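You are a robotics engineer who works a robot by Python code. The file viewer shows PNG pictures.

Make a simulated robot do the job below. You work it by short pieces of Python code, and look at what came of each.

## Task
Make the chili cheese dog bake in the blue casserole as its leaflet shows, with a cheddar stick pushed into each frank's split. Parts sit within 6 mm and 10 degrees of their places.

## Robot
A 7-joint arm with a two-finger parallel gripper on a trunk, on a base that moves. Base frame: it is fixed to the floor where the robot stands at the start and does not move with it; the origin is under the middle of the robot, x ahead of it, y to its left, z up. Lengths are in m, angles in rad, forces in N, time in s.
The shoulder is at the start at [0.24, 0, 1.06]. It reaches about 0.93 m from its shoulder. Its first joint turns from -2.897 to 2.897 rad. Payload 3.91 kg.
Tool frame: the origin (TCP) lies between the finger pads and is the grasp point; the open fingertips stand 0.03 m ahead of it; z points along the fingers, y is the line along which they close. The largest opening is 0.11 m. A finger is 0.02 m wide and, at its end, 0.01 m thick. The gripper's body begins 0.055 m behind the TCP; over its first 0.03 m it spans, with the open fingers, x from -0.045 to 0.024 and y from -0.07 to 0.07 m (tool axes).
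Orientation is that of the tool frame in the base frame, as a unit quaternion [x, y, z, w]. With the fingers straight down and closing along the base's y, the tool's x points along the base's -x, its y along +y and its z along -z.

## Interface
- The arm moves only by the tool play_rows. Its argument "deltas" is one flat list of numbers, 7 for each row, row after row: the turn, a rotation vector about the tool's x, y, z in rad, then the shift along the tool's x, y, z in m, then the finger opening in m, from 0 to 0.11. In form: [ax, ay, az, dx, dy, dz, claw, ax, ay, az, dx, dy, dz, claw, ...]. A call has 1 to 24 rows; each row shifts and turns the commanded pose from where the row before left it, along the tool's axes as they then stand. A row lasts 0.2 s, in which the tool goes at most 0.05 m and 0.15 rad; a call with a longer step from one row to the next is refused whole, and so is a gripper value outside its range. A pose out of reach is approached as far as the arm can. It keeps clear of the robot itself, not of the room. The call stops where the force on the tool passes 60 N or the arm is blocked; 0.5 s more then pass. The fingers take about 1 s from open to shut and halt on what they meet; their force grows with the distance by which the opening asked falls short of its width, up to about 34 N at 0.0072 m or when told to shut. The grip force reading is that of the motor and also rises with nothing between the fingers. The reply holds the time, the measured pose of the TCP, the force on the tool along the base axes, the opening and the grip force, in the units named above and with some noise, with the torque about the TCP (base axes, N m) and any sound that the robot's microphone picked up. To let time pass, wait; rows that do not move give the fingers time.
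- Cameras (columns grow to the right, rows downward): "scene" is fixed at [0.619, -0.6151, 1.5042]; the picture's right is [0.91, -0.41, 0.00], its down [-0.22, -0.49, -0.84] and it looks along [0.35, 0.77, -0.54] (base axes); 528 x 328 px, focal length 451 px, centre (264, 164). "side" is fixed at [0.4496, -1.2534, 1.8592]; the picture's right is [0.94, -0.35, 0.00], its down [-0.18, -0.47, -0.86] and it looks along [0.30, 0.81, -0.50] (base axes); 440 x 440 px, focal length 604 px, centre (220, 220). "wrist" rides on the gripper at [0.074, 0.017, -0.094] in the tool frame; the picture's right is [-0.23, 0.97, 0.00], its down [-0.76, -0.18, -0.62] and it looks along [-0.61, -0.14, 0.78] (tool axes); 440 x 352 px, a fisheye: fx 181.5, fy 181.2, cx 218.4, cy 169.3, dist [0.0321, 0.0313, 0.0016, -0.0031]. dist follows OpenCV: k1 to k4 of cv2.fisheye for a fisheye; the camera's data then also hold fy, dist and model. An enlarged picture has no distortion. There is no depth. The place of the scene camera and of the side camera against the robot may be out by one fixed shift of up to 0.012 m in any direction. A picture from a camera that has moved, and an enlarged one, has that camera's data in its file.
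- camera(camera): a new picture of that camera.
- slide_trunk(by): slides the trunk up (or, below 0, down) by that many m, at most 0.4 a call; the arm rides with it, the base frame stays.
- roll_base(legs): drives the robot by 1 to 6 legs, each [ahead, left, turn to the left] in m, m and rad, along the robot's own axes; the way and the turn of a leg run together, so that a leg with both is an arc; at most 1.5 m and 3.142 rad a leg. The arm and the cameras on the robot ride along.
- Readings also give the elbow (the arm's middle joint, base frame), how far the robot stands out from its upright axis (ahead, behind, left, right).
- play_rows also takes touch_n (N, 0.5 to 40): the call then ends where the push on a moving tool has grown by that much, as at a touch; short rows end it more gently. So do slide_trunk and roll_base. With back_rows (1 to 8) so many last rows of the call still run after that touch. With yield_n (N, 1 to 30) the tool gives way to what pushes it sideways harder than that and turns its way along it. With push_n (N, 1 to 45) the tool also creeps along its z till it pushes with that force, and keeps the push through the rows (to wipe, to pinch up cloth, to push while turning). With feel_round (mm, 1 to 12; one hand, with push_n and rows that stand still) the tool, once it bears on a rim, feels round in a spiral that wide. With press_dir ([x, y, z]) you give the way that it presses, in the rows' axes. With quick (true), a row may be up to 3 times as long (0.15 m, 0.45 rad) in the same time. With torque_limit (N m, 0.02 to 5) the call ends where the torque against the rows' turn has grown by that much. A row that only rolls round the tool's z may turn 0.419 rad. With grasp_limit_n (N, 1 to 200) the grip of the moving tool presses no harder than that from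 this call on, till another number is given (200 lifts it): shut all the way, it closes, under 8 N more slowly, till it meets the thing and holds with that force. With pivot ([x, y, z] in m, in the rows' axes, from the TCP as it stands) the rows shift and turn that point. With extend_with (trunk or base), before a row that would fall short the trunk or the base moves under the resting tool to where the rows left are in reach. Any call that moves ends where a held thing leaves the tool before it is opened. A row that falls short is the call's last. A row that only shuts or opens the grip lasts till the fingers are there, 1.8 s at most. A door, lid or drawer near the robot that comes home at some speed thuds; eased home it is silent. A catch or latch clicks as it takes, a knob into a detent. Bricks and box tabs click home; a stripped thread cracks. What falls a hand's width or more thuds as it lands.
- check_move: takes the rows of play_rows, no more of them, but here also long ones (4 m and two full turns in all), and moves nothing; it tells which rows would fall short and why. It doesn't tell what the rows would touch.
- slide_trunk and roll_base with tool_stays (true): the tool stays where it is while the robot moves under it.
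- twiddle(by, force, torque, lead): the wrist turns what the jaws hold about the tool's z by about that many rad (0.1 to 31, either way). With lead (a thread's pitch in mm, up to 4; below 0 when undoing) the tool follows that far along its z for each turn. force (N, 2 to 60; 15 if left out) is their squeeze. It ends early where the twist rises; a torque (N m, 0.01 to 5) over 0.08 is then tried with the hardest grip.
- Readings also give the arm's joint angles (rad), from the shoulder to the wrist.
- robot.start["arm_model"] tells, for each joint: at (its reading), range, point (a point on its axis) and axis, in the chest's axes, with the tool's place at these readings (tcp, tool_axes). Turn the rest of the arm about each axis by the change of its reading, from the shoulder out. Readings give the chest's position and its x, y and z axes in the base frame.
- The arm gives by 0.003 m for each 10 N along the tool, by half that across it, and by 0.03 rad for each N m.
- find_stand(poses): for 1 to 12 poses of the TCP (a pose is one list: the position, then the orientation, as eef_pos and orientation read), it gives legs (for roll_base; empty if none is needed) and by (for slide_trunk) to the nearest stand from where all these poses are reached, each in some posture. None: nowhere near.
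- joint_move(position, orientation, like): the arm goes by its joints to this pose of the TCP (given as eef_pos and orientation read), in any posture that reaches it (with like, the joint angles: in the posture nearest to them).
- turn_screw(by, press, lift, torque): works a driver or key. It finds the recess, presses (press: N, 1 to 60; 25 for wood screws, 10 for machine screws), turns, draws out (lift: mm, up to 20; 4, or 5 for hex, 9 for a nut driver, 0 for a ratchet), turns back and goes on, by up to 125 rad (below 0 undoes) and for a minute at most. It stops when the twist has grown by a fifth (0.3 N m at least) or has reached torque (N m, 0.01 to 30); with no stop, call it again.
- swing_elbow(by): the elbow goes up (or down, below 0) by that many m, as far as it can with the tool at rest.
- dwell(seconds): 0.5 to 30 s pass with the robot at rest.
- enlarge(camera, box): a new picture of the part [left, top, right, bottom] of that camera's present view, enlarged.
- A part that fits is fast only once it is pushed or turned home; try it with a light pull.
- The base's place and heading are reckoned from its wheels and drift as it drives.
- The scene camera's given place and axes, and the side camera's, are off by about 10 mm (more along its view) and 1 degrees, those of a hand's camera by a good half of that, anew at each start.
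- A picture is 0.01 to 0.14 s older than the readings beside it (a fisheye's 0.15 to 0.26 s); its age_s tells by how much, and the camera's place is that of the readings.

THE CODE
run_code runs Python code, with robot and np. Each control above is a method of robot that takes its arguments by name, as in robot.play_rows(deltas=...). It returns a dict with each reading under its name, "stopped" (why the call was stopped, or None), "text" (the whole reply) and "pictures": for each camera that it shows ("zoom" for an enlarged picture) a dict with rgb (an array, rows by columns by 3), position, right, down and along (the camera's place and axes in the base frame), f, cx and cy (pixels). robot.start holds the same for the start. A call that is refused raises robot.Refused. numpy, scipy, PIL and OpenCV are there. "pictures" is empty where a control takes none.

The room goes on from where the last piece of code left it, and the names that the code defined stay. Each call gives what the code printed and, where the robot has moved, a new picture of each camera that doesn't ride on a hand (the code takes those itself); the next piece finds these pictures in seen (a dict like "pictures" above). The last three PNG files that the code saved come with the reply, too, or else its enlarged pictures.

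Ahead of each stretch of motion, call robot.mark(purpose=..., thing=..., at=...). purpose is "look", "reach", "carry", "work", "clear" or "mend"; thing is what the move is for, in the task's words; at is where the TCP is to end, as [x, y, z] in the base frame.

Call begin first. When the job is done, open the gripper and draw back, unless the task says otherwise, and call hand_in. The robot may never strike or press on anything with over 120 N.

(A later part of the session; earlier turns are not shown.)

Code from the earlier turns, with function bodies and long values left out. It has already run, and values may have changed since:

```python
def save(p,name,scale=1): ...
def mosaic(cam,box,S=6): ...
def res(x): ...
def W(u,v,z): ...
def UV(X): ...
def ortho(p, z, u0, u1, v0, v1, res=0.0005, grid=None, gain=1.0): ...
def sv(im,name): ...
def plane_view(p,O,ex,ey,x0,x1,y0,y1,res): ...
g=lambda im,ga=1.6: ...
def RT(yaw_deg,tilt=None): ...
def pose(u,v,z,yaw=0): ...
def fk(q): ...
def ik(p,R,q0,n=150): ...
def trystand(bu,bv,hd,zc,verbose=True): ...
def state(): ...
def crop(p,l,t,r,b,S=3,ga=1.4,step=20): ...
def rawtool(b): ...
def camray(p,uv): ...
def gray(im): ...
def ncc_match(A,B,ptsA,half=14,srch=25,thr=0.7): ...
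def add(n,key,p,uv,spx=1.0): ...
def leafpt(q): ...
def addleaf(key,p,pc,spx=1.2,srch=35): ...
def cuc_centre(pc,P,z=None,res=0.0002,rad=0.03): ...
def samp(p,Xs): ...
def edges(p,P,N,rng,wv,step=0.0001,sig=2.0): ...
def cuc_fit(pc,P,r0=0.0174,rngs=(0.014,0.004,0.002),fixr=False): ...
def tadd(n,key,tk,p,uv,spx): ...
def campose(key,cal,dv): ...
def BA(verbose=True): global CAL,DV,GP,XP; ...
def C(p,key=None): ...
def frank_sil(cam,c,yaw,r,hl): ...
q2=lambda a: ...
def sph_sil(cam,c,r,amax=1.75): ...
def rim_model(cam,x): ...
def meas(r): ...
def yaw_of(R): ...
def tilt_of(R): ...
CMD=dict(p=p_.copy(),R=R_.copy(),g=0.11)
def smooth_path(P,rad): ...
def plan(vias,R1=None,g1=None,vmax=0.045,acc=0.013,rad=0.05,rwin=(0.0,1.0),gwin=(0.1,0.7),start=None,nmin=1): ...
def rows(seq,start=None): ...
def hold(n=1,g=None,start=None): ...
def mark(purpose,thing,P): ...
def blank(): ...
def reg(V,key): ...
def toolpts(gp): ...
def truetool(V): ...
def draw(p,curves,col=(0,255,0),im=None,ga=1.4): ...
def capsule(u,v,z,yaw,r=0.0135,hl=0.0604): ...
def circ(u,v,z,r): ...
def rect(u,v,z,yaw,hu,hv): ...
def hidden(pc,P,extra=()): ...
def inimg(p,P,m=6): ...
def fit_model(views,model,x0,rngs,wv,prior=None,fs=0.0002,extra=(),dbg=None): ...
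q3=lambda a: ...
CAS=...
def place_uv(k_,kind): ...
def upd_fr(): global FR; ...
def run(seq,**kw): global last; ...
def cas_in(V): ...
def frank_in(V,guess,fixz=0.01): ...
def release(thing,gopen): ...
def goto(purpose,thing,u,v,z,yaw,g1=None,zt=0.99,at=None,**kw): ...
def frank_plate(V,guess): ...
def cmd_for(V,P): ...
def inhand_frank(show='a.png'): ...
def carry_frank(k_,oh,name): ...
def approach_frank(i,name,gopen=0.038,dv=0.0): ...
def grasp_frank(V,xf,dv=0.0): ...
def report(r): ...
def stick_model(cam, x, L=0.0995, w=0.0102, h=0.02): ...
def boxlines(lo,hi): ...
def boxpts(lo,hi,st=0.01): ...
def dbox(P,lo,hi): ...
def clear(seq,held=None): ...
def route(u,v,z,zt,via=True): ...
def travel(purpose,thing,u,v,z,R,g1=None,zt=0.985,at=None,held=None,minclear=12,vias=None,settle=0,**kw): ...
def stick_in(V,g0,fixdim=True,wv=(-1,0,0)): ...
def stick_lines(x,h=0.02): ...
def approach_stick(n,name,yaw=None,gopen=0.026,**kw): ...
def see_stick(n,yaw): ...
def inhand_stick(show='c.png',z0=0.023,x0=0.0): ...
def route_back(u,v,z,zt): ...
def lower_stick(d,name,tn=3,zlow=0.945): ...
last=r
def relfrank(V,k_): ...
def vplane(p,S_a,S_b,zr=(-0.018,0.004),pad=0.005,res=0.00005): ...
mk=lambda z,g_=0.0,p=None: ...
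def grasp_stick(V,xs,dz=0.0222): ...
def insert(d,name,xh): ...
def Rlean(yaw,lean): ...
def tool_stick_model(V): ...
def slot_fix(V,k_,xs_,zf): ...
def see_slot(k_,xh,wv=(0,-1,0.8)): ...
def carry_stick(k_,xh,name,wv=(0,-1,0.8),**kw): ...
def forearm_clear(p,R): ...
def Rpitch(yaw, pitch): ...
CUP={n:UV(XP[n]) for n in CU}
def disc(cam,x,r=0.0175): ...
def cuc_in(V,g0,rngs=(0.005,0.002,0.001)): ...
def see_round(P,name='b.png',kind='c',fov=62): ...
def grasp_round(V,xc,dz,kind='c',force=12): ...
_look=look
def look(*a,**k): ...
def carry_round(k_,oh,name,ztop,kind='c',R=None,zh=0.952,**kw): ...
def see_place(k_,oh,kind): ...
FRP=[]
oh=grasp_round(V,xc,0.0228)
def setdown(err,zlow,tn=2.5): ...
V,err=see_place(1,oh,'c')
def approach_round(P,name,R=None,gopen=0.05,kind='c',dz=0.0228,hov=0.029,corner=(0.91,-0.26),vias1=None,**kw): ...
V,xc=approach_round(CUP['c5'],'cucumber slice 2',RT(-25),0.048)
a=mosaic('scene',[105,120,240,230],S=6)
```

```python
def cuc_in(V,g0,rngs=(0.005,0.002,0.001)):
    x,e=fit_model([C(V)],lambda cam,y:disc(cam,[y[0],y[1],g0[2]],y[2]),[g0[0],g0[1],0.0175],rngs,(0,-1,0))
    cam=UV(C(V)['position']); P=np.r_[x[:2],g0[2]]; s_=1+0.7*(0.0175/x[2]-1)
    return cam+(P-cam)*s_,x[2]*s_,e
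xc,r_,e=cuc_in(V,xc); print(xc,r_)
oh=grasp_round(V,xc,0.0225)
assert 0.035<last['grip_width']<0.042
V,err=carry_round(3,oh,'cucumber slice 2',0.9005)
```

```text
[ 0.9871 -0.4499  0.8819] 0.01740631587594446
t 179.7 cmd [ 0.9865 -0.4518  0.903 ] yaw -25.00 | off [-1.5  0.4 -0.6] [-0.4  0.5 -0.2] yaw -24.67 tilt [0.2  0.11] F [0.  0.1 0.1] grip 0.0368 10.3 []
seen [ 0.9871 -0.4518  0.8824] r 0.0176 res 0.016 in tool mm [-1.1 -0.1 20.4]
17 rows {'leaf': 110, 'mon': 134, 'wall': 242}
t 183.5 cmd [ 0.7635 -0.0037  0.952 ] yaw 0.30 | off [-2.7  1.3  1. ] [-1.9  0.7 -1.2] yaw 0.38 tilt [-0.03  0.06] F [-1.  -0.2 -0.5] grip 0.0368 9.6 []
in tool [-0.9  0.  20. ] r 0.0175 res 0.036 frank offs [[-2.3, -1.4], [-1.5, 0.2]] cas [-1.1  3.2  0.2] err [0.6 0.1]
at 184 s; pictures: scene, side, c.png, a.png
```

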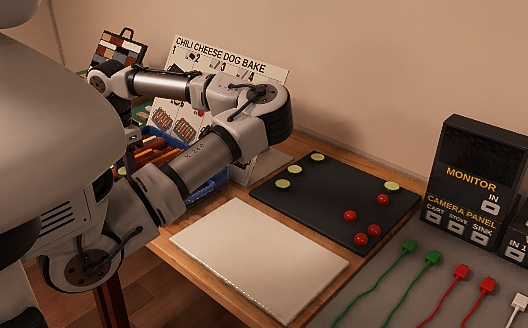

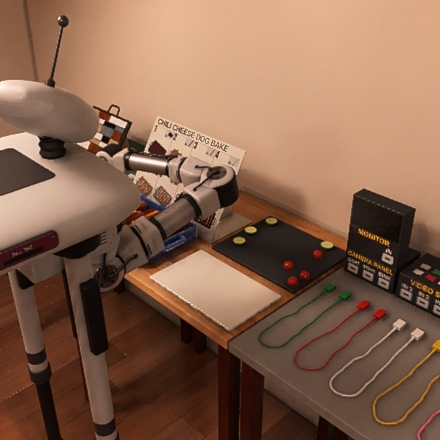

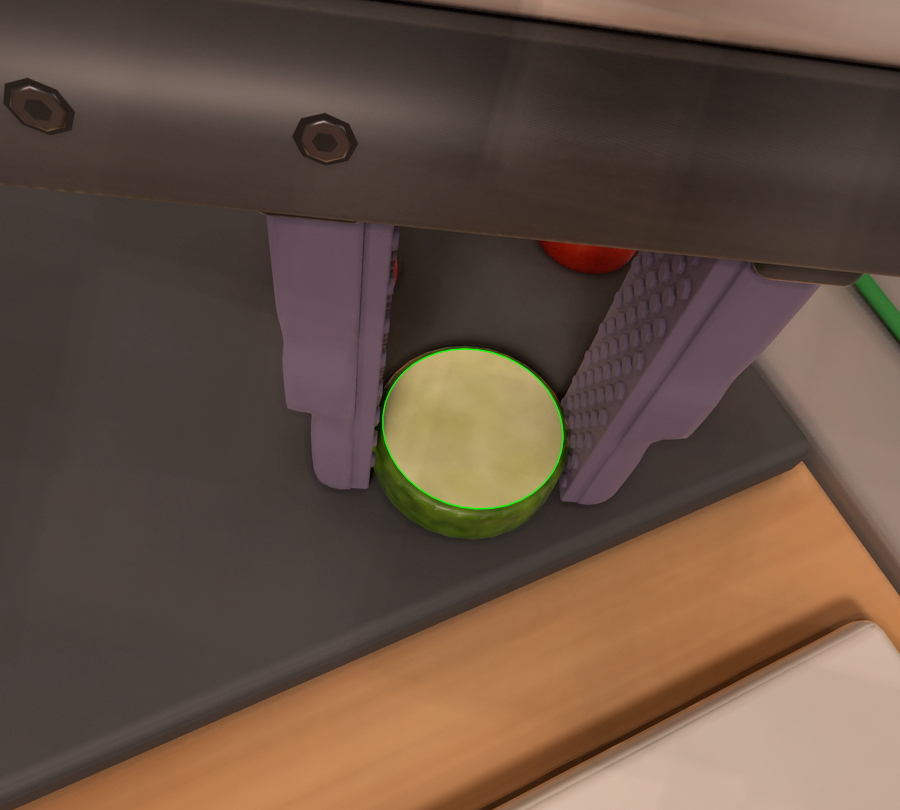

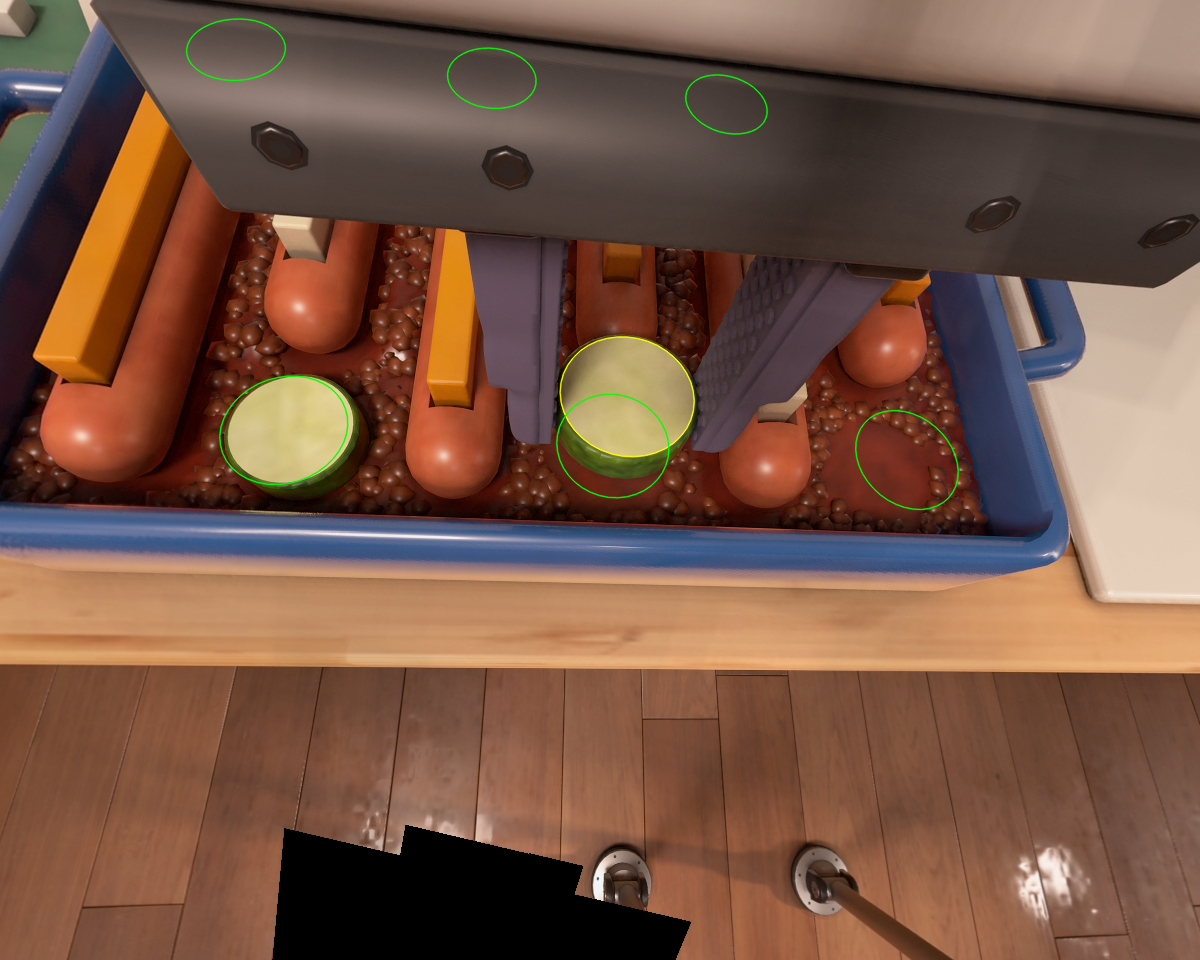

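```python
def cuc_in(V,g0,rngs=(0.005,0.002,0.001)):
    x,e=fit_model([C(V)],lambda cam,y:disc(cam,[y[0],y[1],g0[2]],y[2]),[g0[0],g0[1],0.0175],rngs,(0,-1,0))
    return np.r_[x[:2],g0[2]],x[2],e
r=setdown(err*0.5,0.915); assert r['stopped'] and abs(UV(CMD['p'])[2]-0.921)<0.003
release('cucumber slice 2',0.042)
V,xc=approach_round(CUP['c4'],'cucumber slice 3',RT(55),0.05,corner=(0.90,-0.29),rwin=(0.15,0.75),minclear=18)
a=mosaic('scene',[105,120,240,230],S=6); save(a,'a.png')
```

```text
t 185.7 cmd [ 0.7632 -0.0038  0.9203] yaw 0.30 | off [-1.7  1.1  0.4] [-1.4  0.6 -0.4] yaw 0.25 tilt [-0.01  0.01] F [-1.6 -0.2  1.1] grip 0.0368 9.9 ['stopped in row 8: the force on the tool changed by as much as was asked; the commanded pos']
t 186.5 cmd [ 0.7632 -0.0038  0.9203] yaw 0.30 | off [-1.7  1.1  0.3] [-1.4  0.6 -0.4] yaw 0.26 tilt [-0.02  0.01] F [ 0.   0.  -0.4] grip 0.0414 0.2 ['mean force: [-0.04, 0.1, 0.44]']
15 rows {'leaf': 31, 'mon': 260, 'wall': 202}
t 189.9 cmd [ 1.0258 -0.2579  0.9349] yaw 55.00 | off [0.1 1.3 0.3] [-1.4 -0.  -0.5] yaw 54.81 tilt [-0.07  0.02] F [ 0.5 -0.1  0.4] grip 0.0505 0.1 []
seen [ 1.0235 -0.2574  0.8828] r 0.0173 res 0.014 in tool mm [ 0.   1.  51.6]
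at 190 s; pictures: scene, side, b.png, a.png
```

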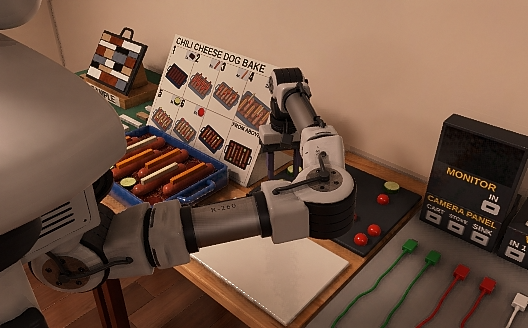

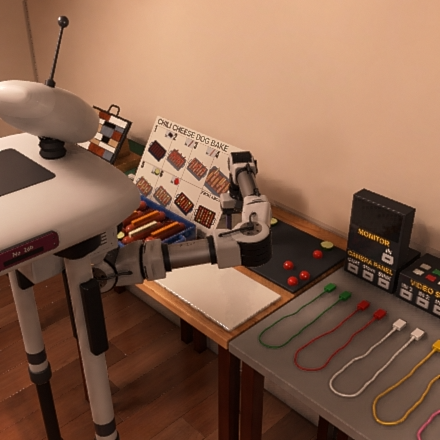

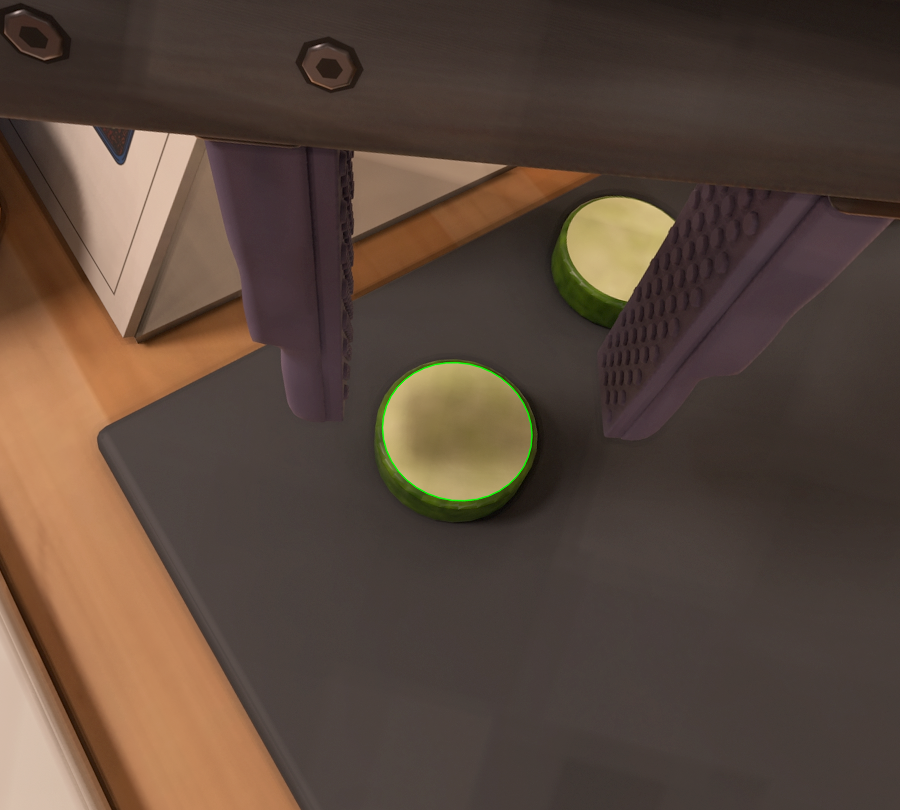

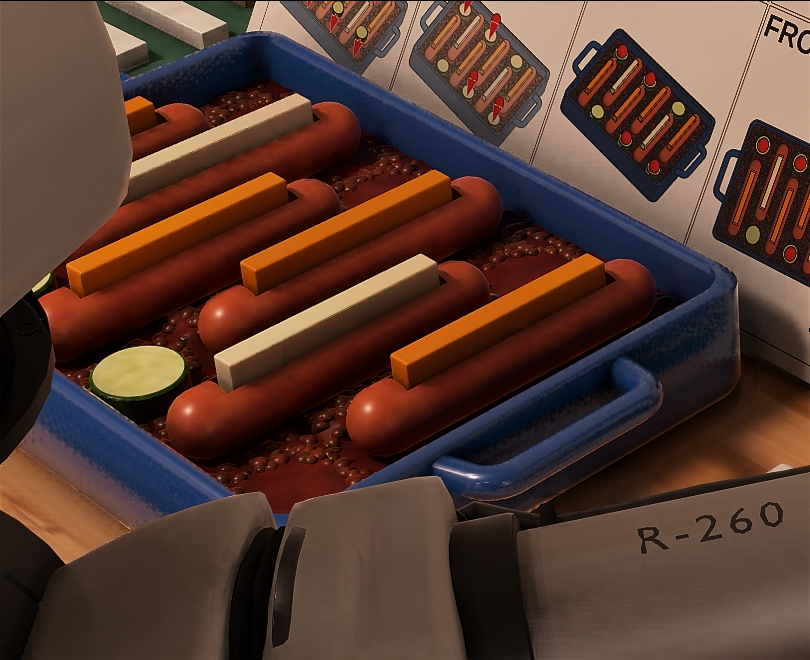

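```python
oh=grasp_round(V,xc,0.0222)
assert 0.035<last['grip_width']<0.042
V,err=carry_round(0,oh,'cucumber slice 3',0.9005,rwin=(0.25,0.85),minclear=18)
```

```text
t 192.7 cmd [ 1.025  -0.2574  0.9055] yaw 55.00 | off [-0.5  0.3  1.6] [-1.6 -0.6  0.2] yaw 54.82 tilt [-0.09 -0.06] F [-0.1  0.1  0.2] grip 0.0361 9.6 []
seen [ 1.0234 -0.2576  0.8833] r 0.0174 res 0.021 in tool mm [-0.4  0.1 22.5]
17 rows {'leaf': 27, 'mon': 260, 'wall': 203}
t 196.5 cmd [0.9219 0.1423 0.952 ] yaw 0.30 | off [-0.6  3.1  0. ] [-1.8  2.5 -0.7] yaw 0.27 tilt [ 0.1  -0.03] F [ 0.3  0.3 -0.3] grip 0.0361 10.2 []
in tool [-0.5  0.1 22.5] r 0.0174 res 0.030 frank offs [[0.4, 0.3], [-0.8, 0.5]] cas [-1.7  0.4  0. ] err [-0.7  0.9]
at 197 s; pictures: scene, side, c.png, a.png
```

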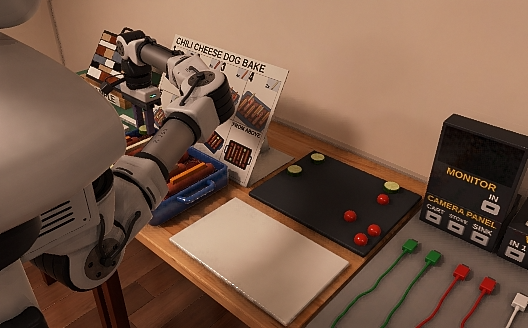

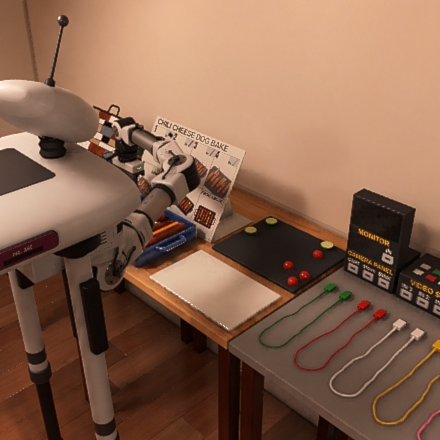

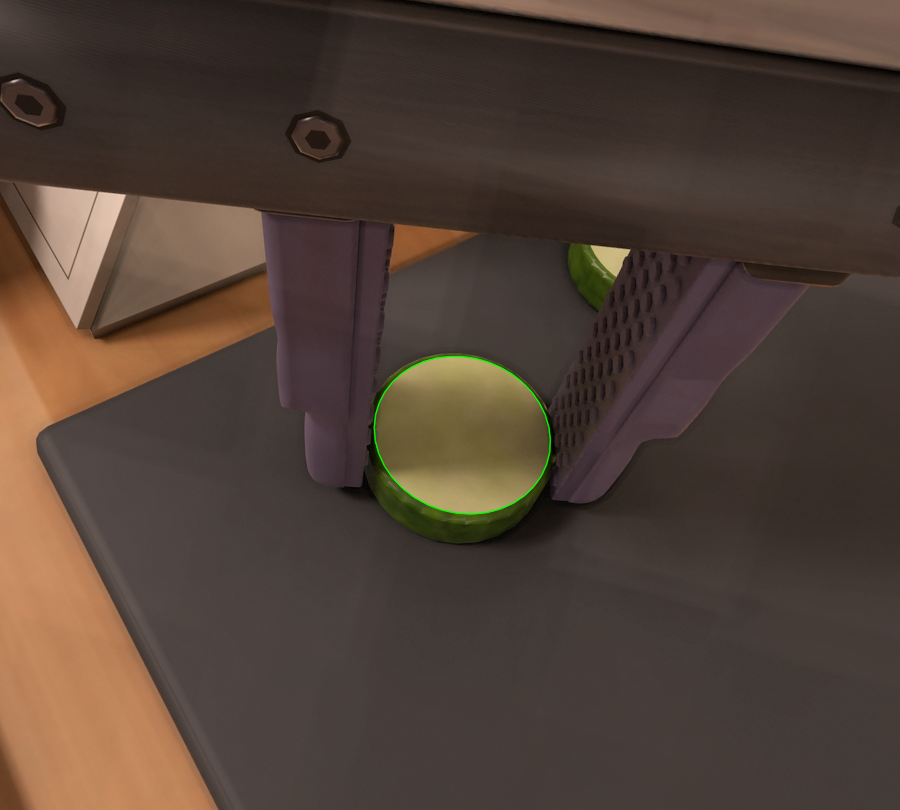

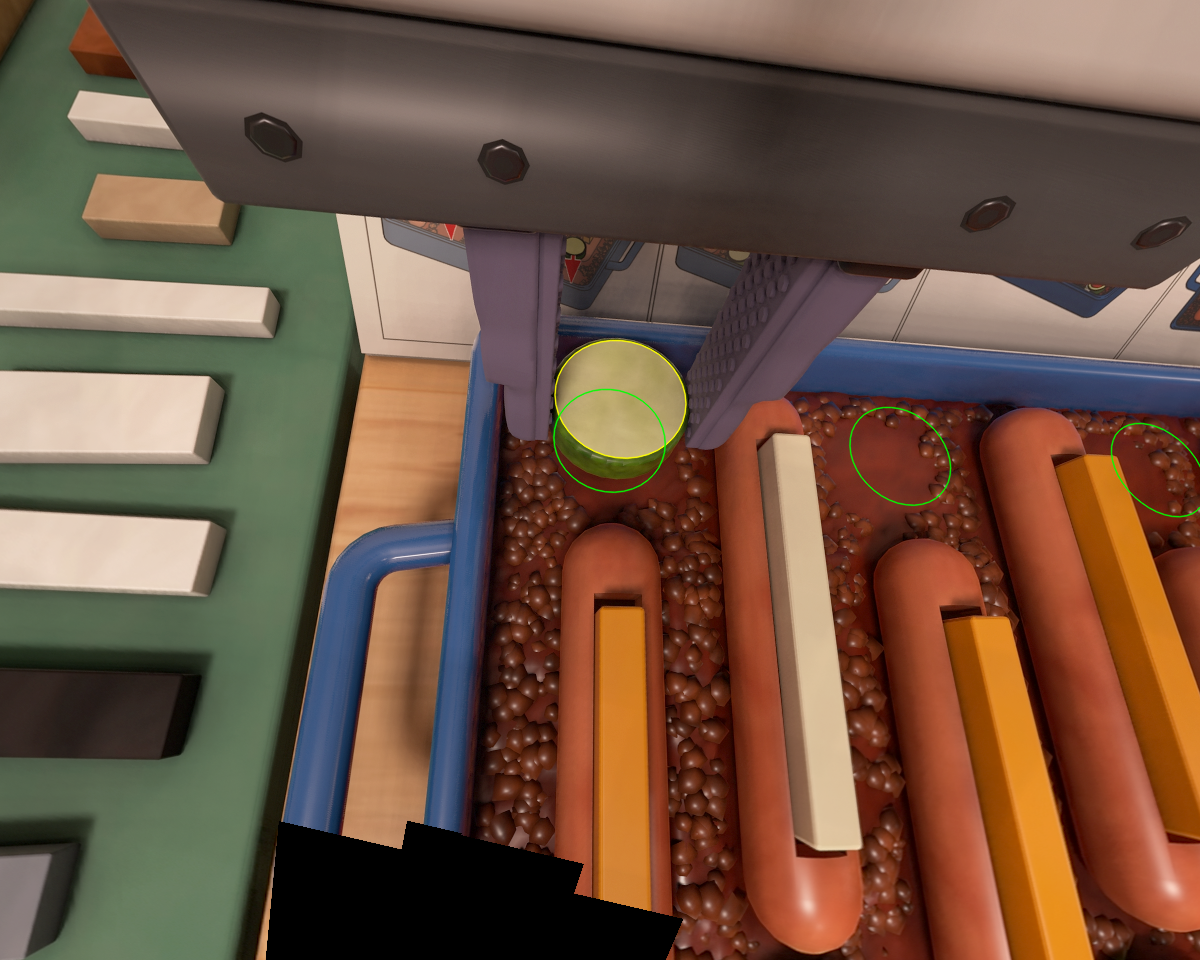

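```python
r=setdown(err,0.917); assert r['stopped'] and abs(UV(CMD['p'])[2]-0.923)<0.003
V,e_=see_place(0,oh,'c')
release('cucumber slice 3',0.042)
R6=Rpitch(80,-10); print(forearm_clear(W(1.095,-0.25,0.99),R6))
V,xc=approach_round(CUP['c6'],'cucumber slice 4',R6,0.05,dz=0.0238,corner=(0.915,-0.31),rwin=(0.2,0.72),minclear=18)
```

```text
t 198.6 cmd [0.9226 0.1414 0.9246] yaw 0.30 | off [-1.7  1.4  0.5] [-1.2  0.5 -0.5] yaw 0.27 tilt [ 0.15 -0.07] F [-0.2  0.5  0.9] grip 0.0361 9.8 ['stopped in row 8: the force on the tool changed by as much as was asked; the commanded pos']
in tool [-0.6  0.1 22.5] r 0.0174 res 0.019 frank offs [[1.3, -1.5]] cas [ 0.3 -0.7  0. ] err [-0.8 -0.3]
t 199.2 cmd [0.9226 0.1414 0.9246] yaw 0.30 | off [-1.8  1.4  0.4] [-1.3  0.5 -0.6] yaw 0.28 tilt [ 0.15 -0.08] F [ 0.8  0.3 -1.4] grip 0.0419 0.0 ['mean force: [-0.14, -0.18, 0.31]']
(73, np.float64(0.0), array([ 0.67,  1.7 , -1.39,  1.41,  1.77, -1.63, -0.63]))
22 rows {'leaf': 33, 'mon': 196, 'wall': 136}
t 204.1 cmd [ 1.0958 -0.2477  0.9339] yaw 80.00 | off [-0.8  1.9  1.4] [-0.6  0.4 -1.2] yaw 80.05 tilt [ 1.48 10.06] F [-0.2  0.1 -0.2] grip 0.05 0.1 []
seen [ 1.0957 -0.2368  0.8812] r 0.0176 res 0.020 in tool mm [-1.1  1.1 52.4]
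at 204 s; pictures: scene, side, a.png, b.png
```

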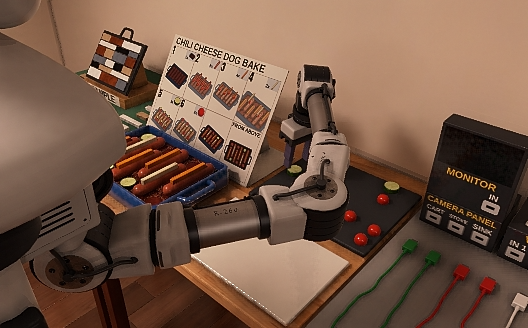

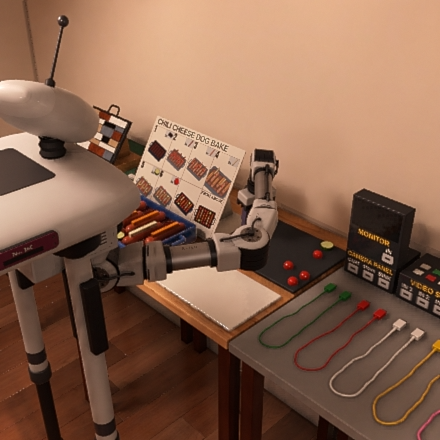

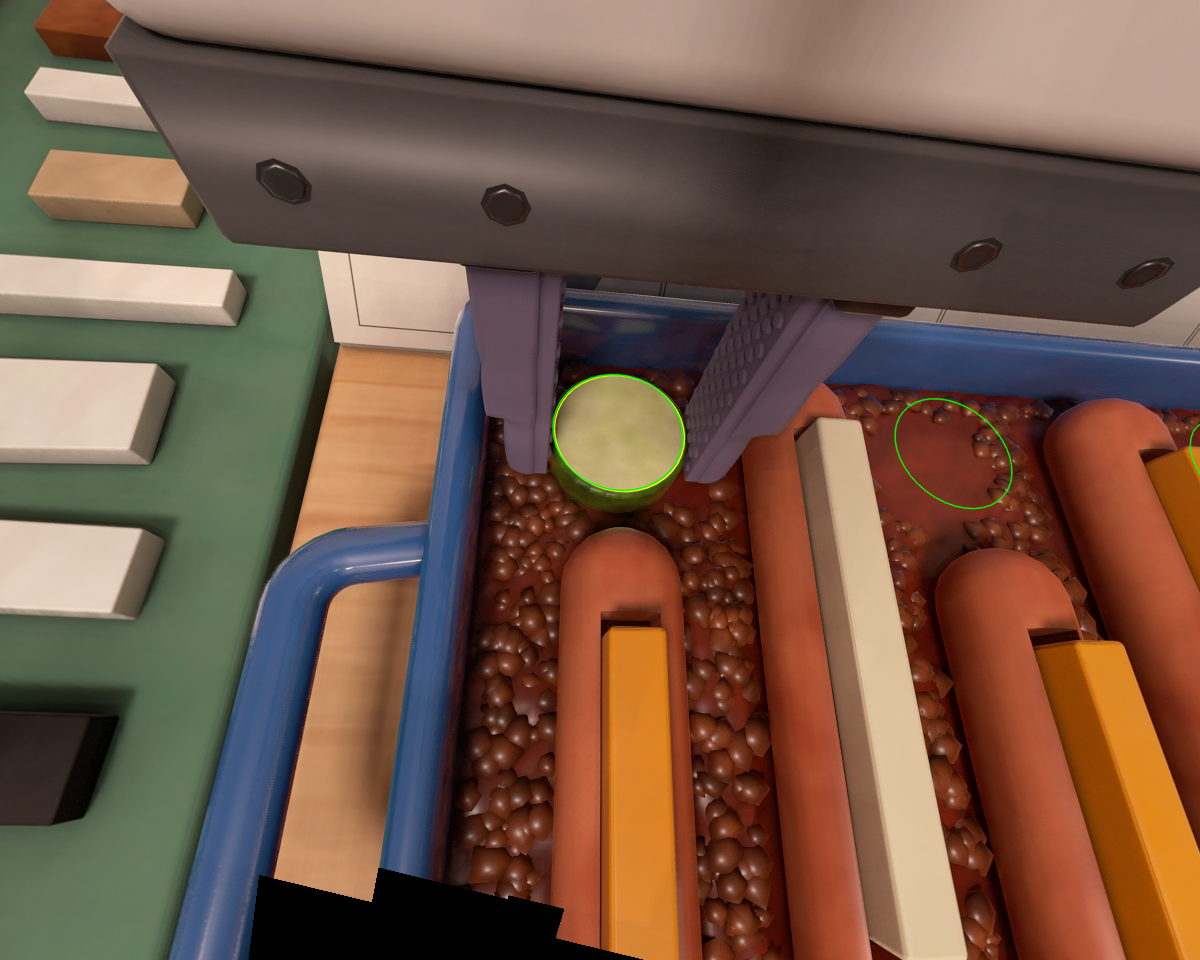

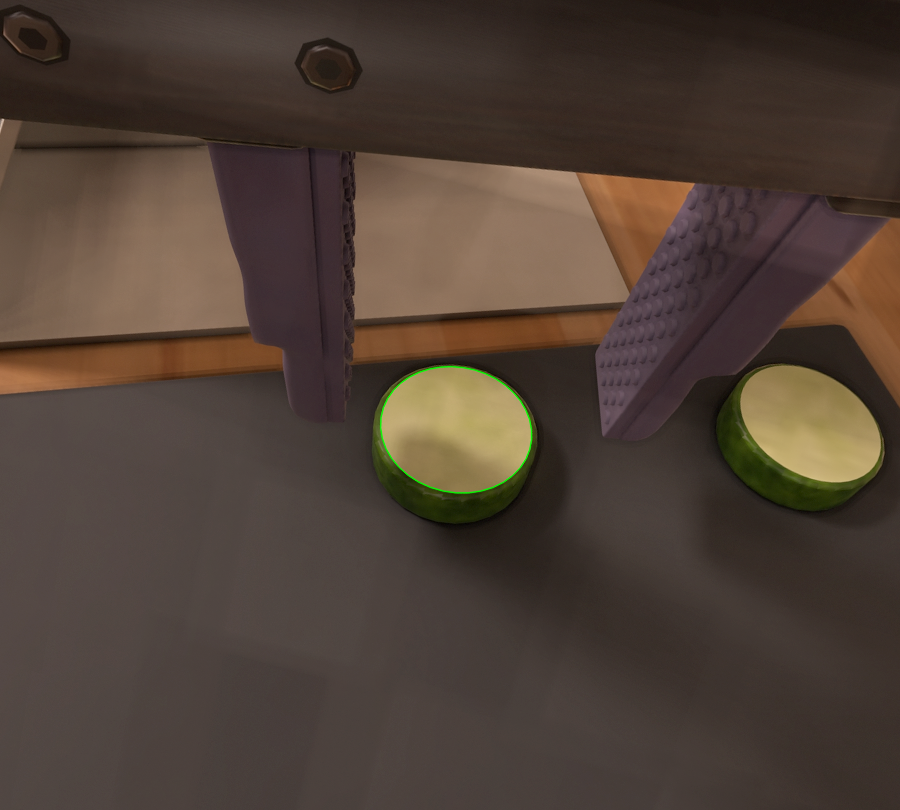

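```python
oh=grasp_round(V,xc,0.0238)
assert 0.035<last['grip_width']<0.042
U=CMD['p']-CMD['R'][:,2]*0.09
t=place_uv(2,'c'); R=Rpitch(np.degrees(CAS[2]),-10); G=W(t[0]+0.0008,t[1]-0.0012,0.9005)-R@oh; gq=UV(G)
travel('carry','cucumber slice 4',gq[0],gq[1],0.952,R,at=G,vias=[U,W(0.915,-0.29,0.995),W(gq[0],gq[1],0.995),W(gq[0],gq[1],0.952)],held=([-.02,-.02,.02],[.02,.02,.036]),rad=[0.04,0.09,0.028],rwin=(0.25,0.88),minclear=18)
V,err=see_place(2,oh,'c')
```

```text
t 206.9 cmd [ 1.0955 -0.2425  0.9058] yaw 80.00 | off [-0.9  1.5  0.5] [-2.  -0.2 -0.7] yaw 80.04 tilt [ 1.44 10.03] F [ 0.5  0.1 -0.1] grip 0.036 9.7 []
seen [ 1.0945 -0.2371  0.8815] r 0.0177 res 0.024 in tool mm [-1.5 -0.2 24.2]
19 rows {'leaf': 32, 'mon': 198, 'wall': 136}
t 211.2 cmd [0.9172 0.0456 0.952 ] yaw 0.30 | off [-1.8 -0.5  1.7] [-1.6  1.1 -0.5] yaw 0.38 tilt [10.   -0.07] F [ 0.1 -0.6 -0.1] grip 0.036 10.2 []
in tool [-1.5 -0.2 24.2] r 0.0177 res 0.031 frank offs [[-1.0, 0.6], [-0.2, 0.8]] cas [ 1.1  0.6 -1.4] err [-0.2 -0.9]
at 211 s; pictures: scene, side, c.png, a.png
```

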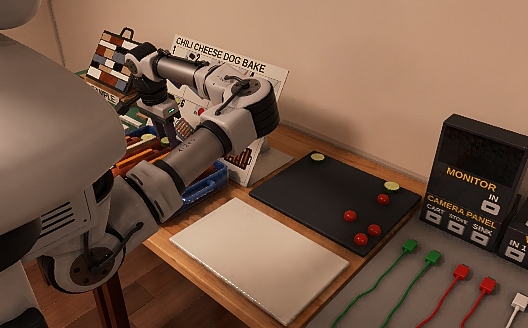

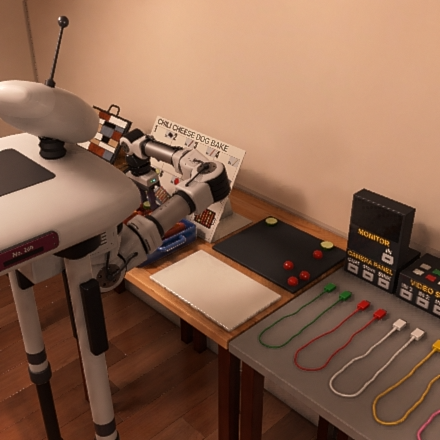

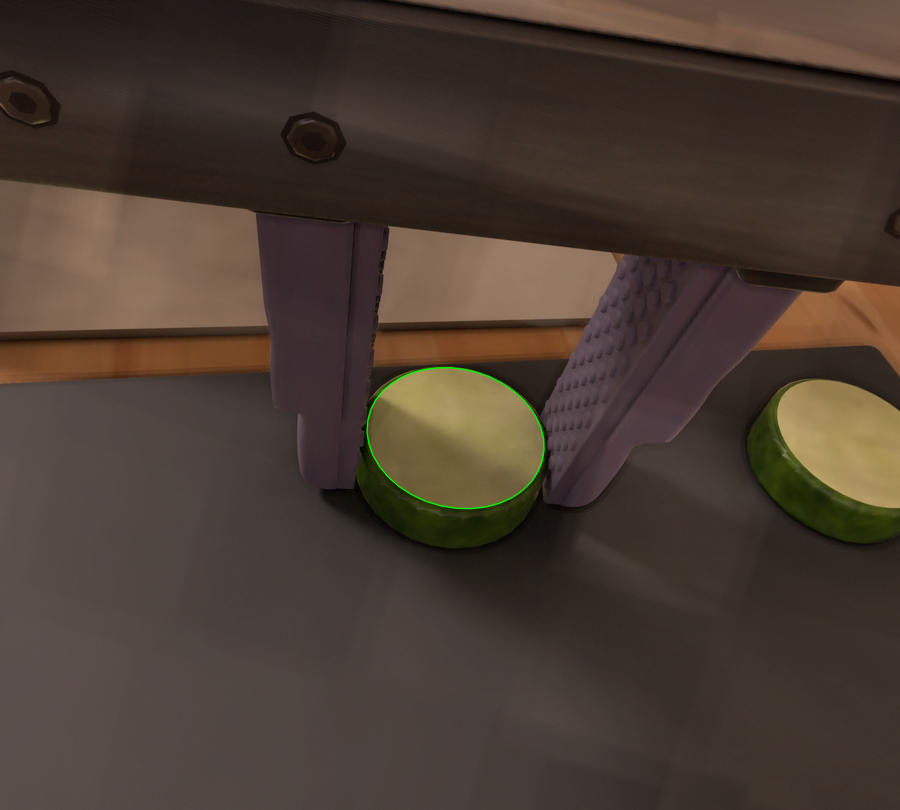

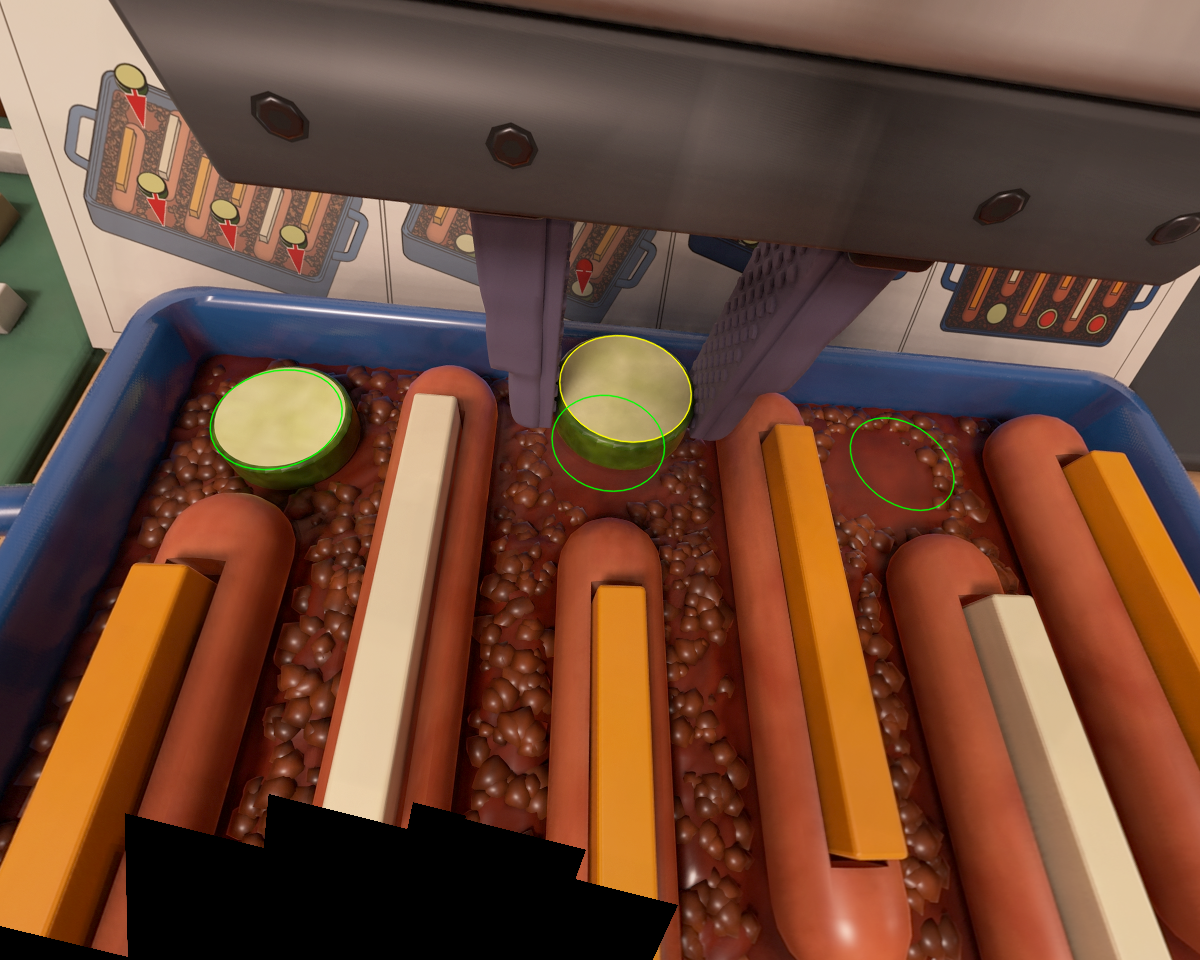

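```python
r=setdown(err,0.918); assert r['stopped'] and abs(UV(CMD['p'])[2]-0.924)<0.003
release('cucumber slice 4',0.042)
V,xc=approach_round(CUP['c2'],'cucumber slice 5',RT(30),0.05,corner=(0.92,-0.29),vias1=[W(1.15,-0.30,0.99)],rwin=(0.2,0.75),minclear=18)
```

```text
t 213.4 cmd [0.9174 0.0465 0.9241] yaw 0.30 | off [-1.4  1.   0.2] [-2.2  0.7 -0.2] yaw 0.42 tilt [9.86 0.03] F [ 1.  -0.4  0.2] grip 0.036 9.9 ['stopped in row 8: the force on the tool changed by as much as was asked; the commanded pos']
t 214.2 cmd [0.9174 0.0465 0.9241] yaw 0.30 | off [-1.4  1.   0.2] [-2.2  0.7 -0.3] yaw 0.42 tilt [9.84 0.03] F [ 0.5 -0.1 -0.7] grip 0.0418 0.1 ['mean force: [-0.25, 0.22, 0.53]']
19 rows {'leaf': 24, 'mon': 198, 'wall': 43}
t 218.4 cmd [ 1.185  -0.2459  0.934 ] yaw 30.00 | off [-2.2 -0.1 -0.5] [-2.6  0.5 -1. ] yaw 30.12 tilt [-0.03  0.15] F [ 0.3  0.3 -0.3] grip 0.0502 0.0 []
seen [ 1.1827 -0.2452  0.8816] r 0.0175 res 0.014 in tool mm [-0.3 -0.  51.4]
at 218 s; pictures: scene, side, b.png
```

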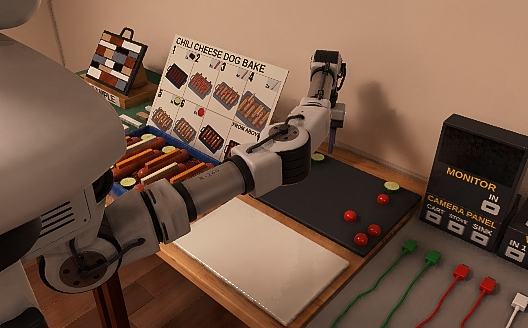

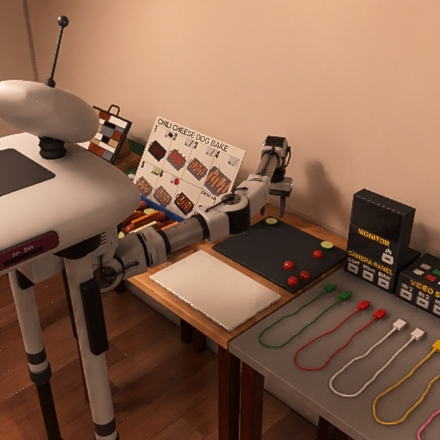

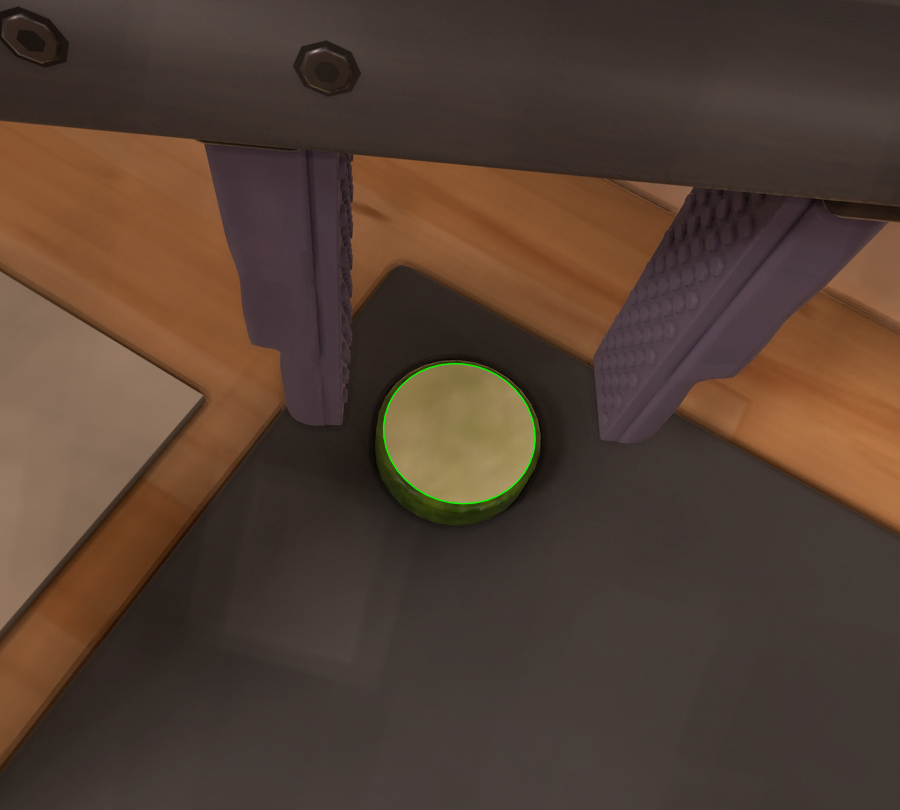

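```python
oh=grasp_round(V,xc,0.0222)
assert 0.035<last['grip_width']<0.042
p0=UV(CMD['p']); t=place_uv(4,'c'); R=RT(np.degrees(CAS[2])); G=W(t[0]+0.0013,t[1]-0.0009,0.9005)-R@oh; gq=UV(G)
travel('carry','cucumber slice 5',gq[0],gq[1],0.952,R,at=G,vias=[W(p0[0],p0[1],0.975),W(1.15,-0.30,0.99),W(0.92,-0.29,0.995),W(gq[0],gq[1],0.995),W(gq[0],gq[1],0.952)],held=([-.02,-.02,.02],[.02,.02,.036]),rad=[0.035,0.05,0.1,0.028],rwin=(0.3,0.85),minclear=18)
V,err=see_place(4,oh,'c')
```

```text
t 221.1 cmd [ 1.1853 -0.2458  0.9048] yaw 30.00 | off [-1.2  1.  -0. ] [-1.8 -0.5 -0.5] yaw 30.07 tilt [-0.08  0.1 ] F [ 0.5 -1.   0. ] grip 0.0364 9.6 []
seen [ 1.1835 -0.2465  0.8819] r 0.0177 res 0.016 in tool mm [ 0.1 -0.2 22.4]
17 rows {'leaf': 23, 'mon': 195, 'wall': 43}
t 224.9 cmd [ 0.9239 -0.0509  0.952 ] yaw 0.30 | off [-2.6  1.5 -0.1] [-2.1  0.  -0.5] yaw 0.16 tilt [-0.05  0.45] F [-0.5 -1.  -0.3] grip 0.0364 9.5 []
in tool [-0.  -0.3 22.4] r 0.0177 res 0.039 frank offs [[0.5, -1.7], [1.3, -0.5]] cas [ 0.7 -0.  -0. ] err [-1.7  0.3]
at 225 s; pictures: scene, side, c.png, a.png
```

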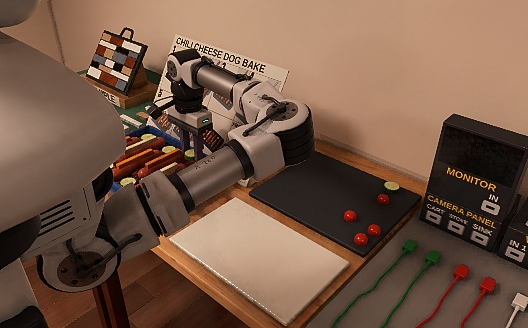

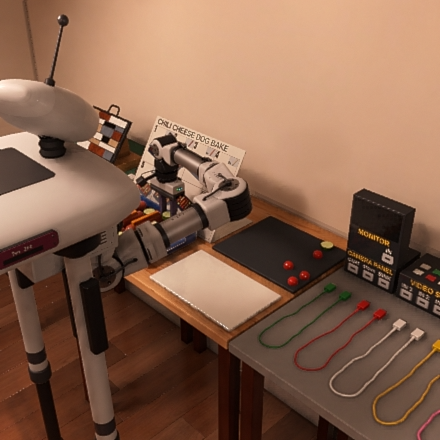

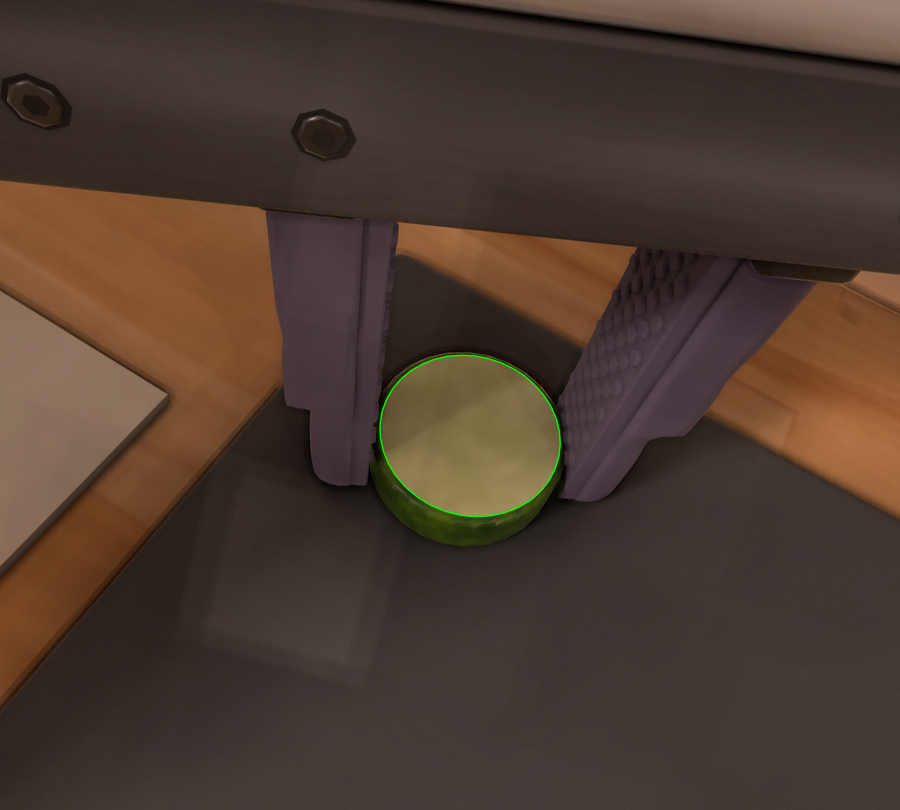

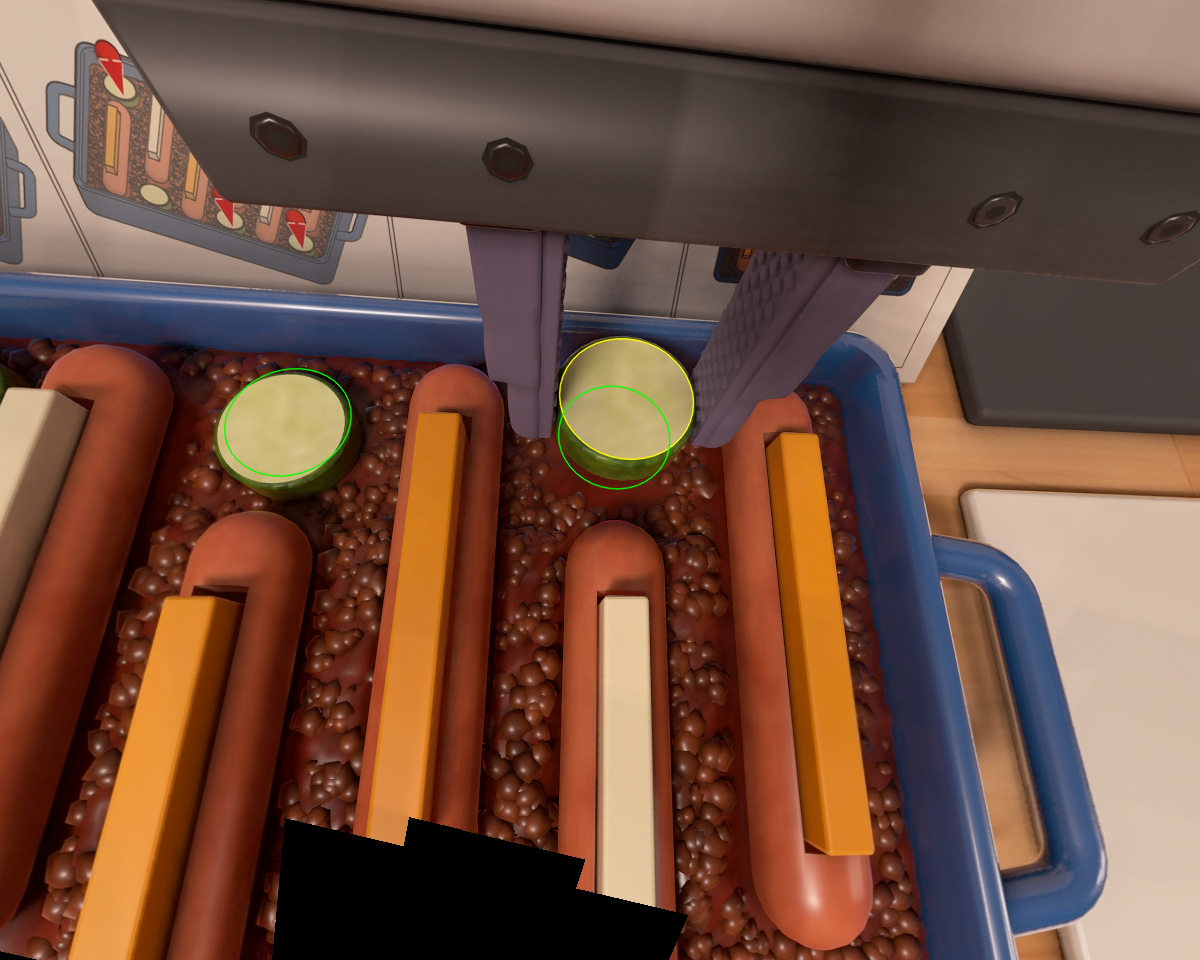

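```python
r=setdown(err*[0.8,0],0.917); assert r['stopped'] and abs(UV(CMD['p'])[2]-0.923)<0.003
release('cucumber slice 5',0.042)
V,xc=approach_round(CUP['c3'],'cucumber slice 6',RT(0),0.05,corner=(0.95,-0.28),minclear=18)
a=mosaic('scene',[105,120,240,230],S=6); save(a,'a.png')
```

```text
t 227.1 cmd [ 0.9252 -0.0509  0.9214] yaw 0.30 | off [-1.5  0.7  0.1] [-0.5  1.9 -0.1] yaw 0.17 tilt [0.04 0.38] F [-0.6 -0.8  0. ] grip 0.0364 10.4 ['stopped in row 8: the force on the tool changed by as much as was asked; the commanded pos']
t 227.6 cmd [ 0.9252 -0.0509  0.9214] yaw 0.30 | off [-1.5  0.6 -0. ] [-0.4  1.9 -0.2] yaw 0.16 tilt [0.04 0.36] F [0.2 0.  0.8] grip 0.0424 0.0 ['mean force: [-0.2, -0.33, 0.22]']
18 rows {'leaf': 48, 'mon': 38, 'wall': 28}
t 231.7 cmd [ 1.2005 -0.4566  0.9339] yaw 0.00 | off [-1.2  1.   0.1] [-0.9  0.   0. ] yaw 0.29 tilt [-0.09  0.22] F [-0.1  0.2 -0.1] grip 0.0494 0.1 []
seen [ 1.1977 -0.4566  0.8821] r 0.0174 res 0.017 in tool mm [ 1.8 -0.2 51.8]
at 232 s; pictures: scene, side, b.png, a.png
```

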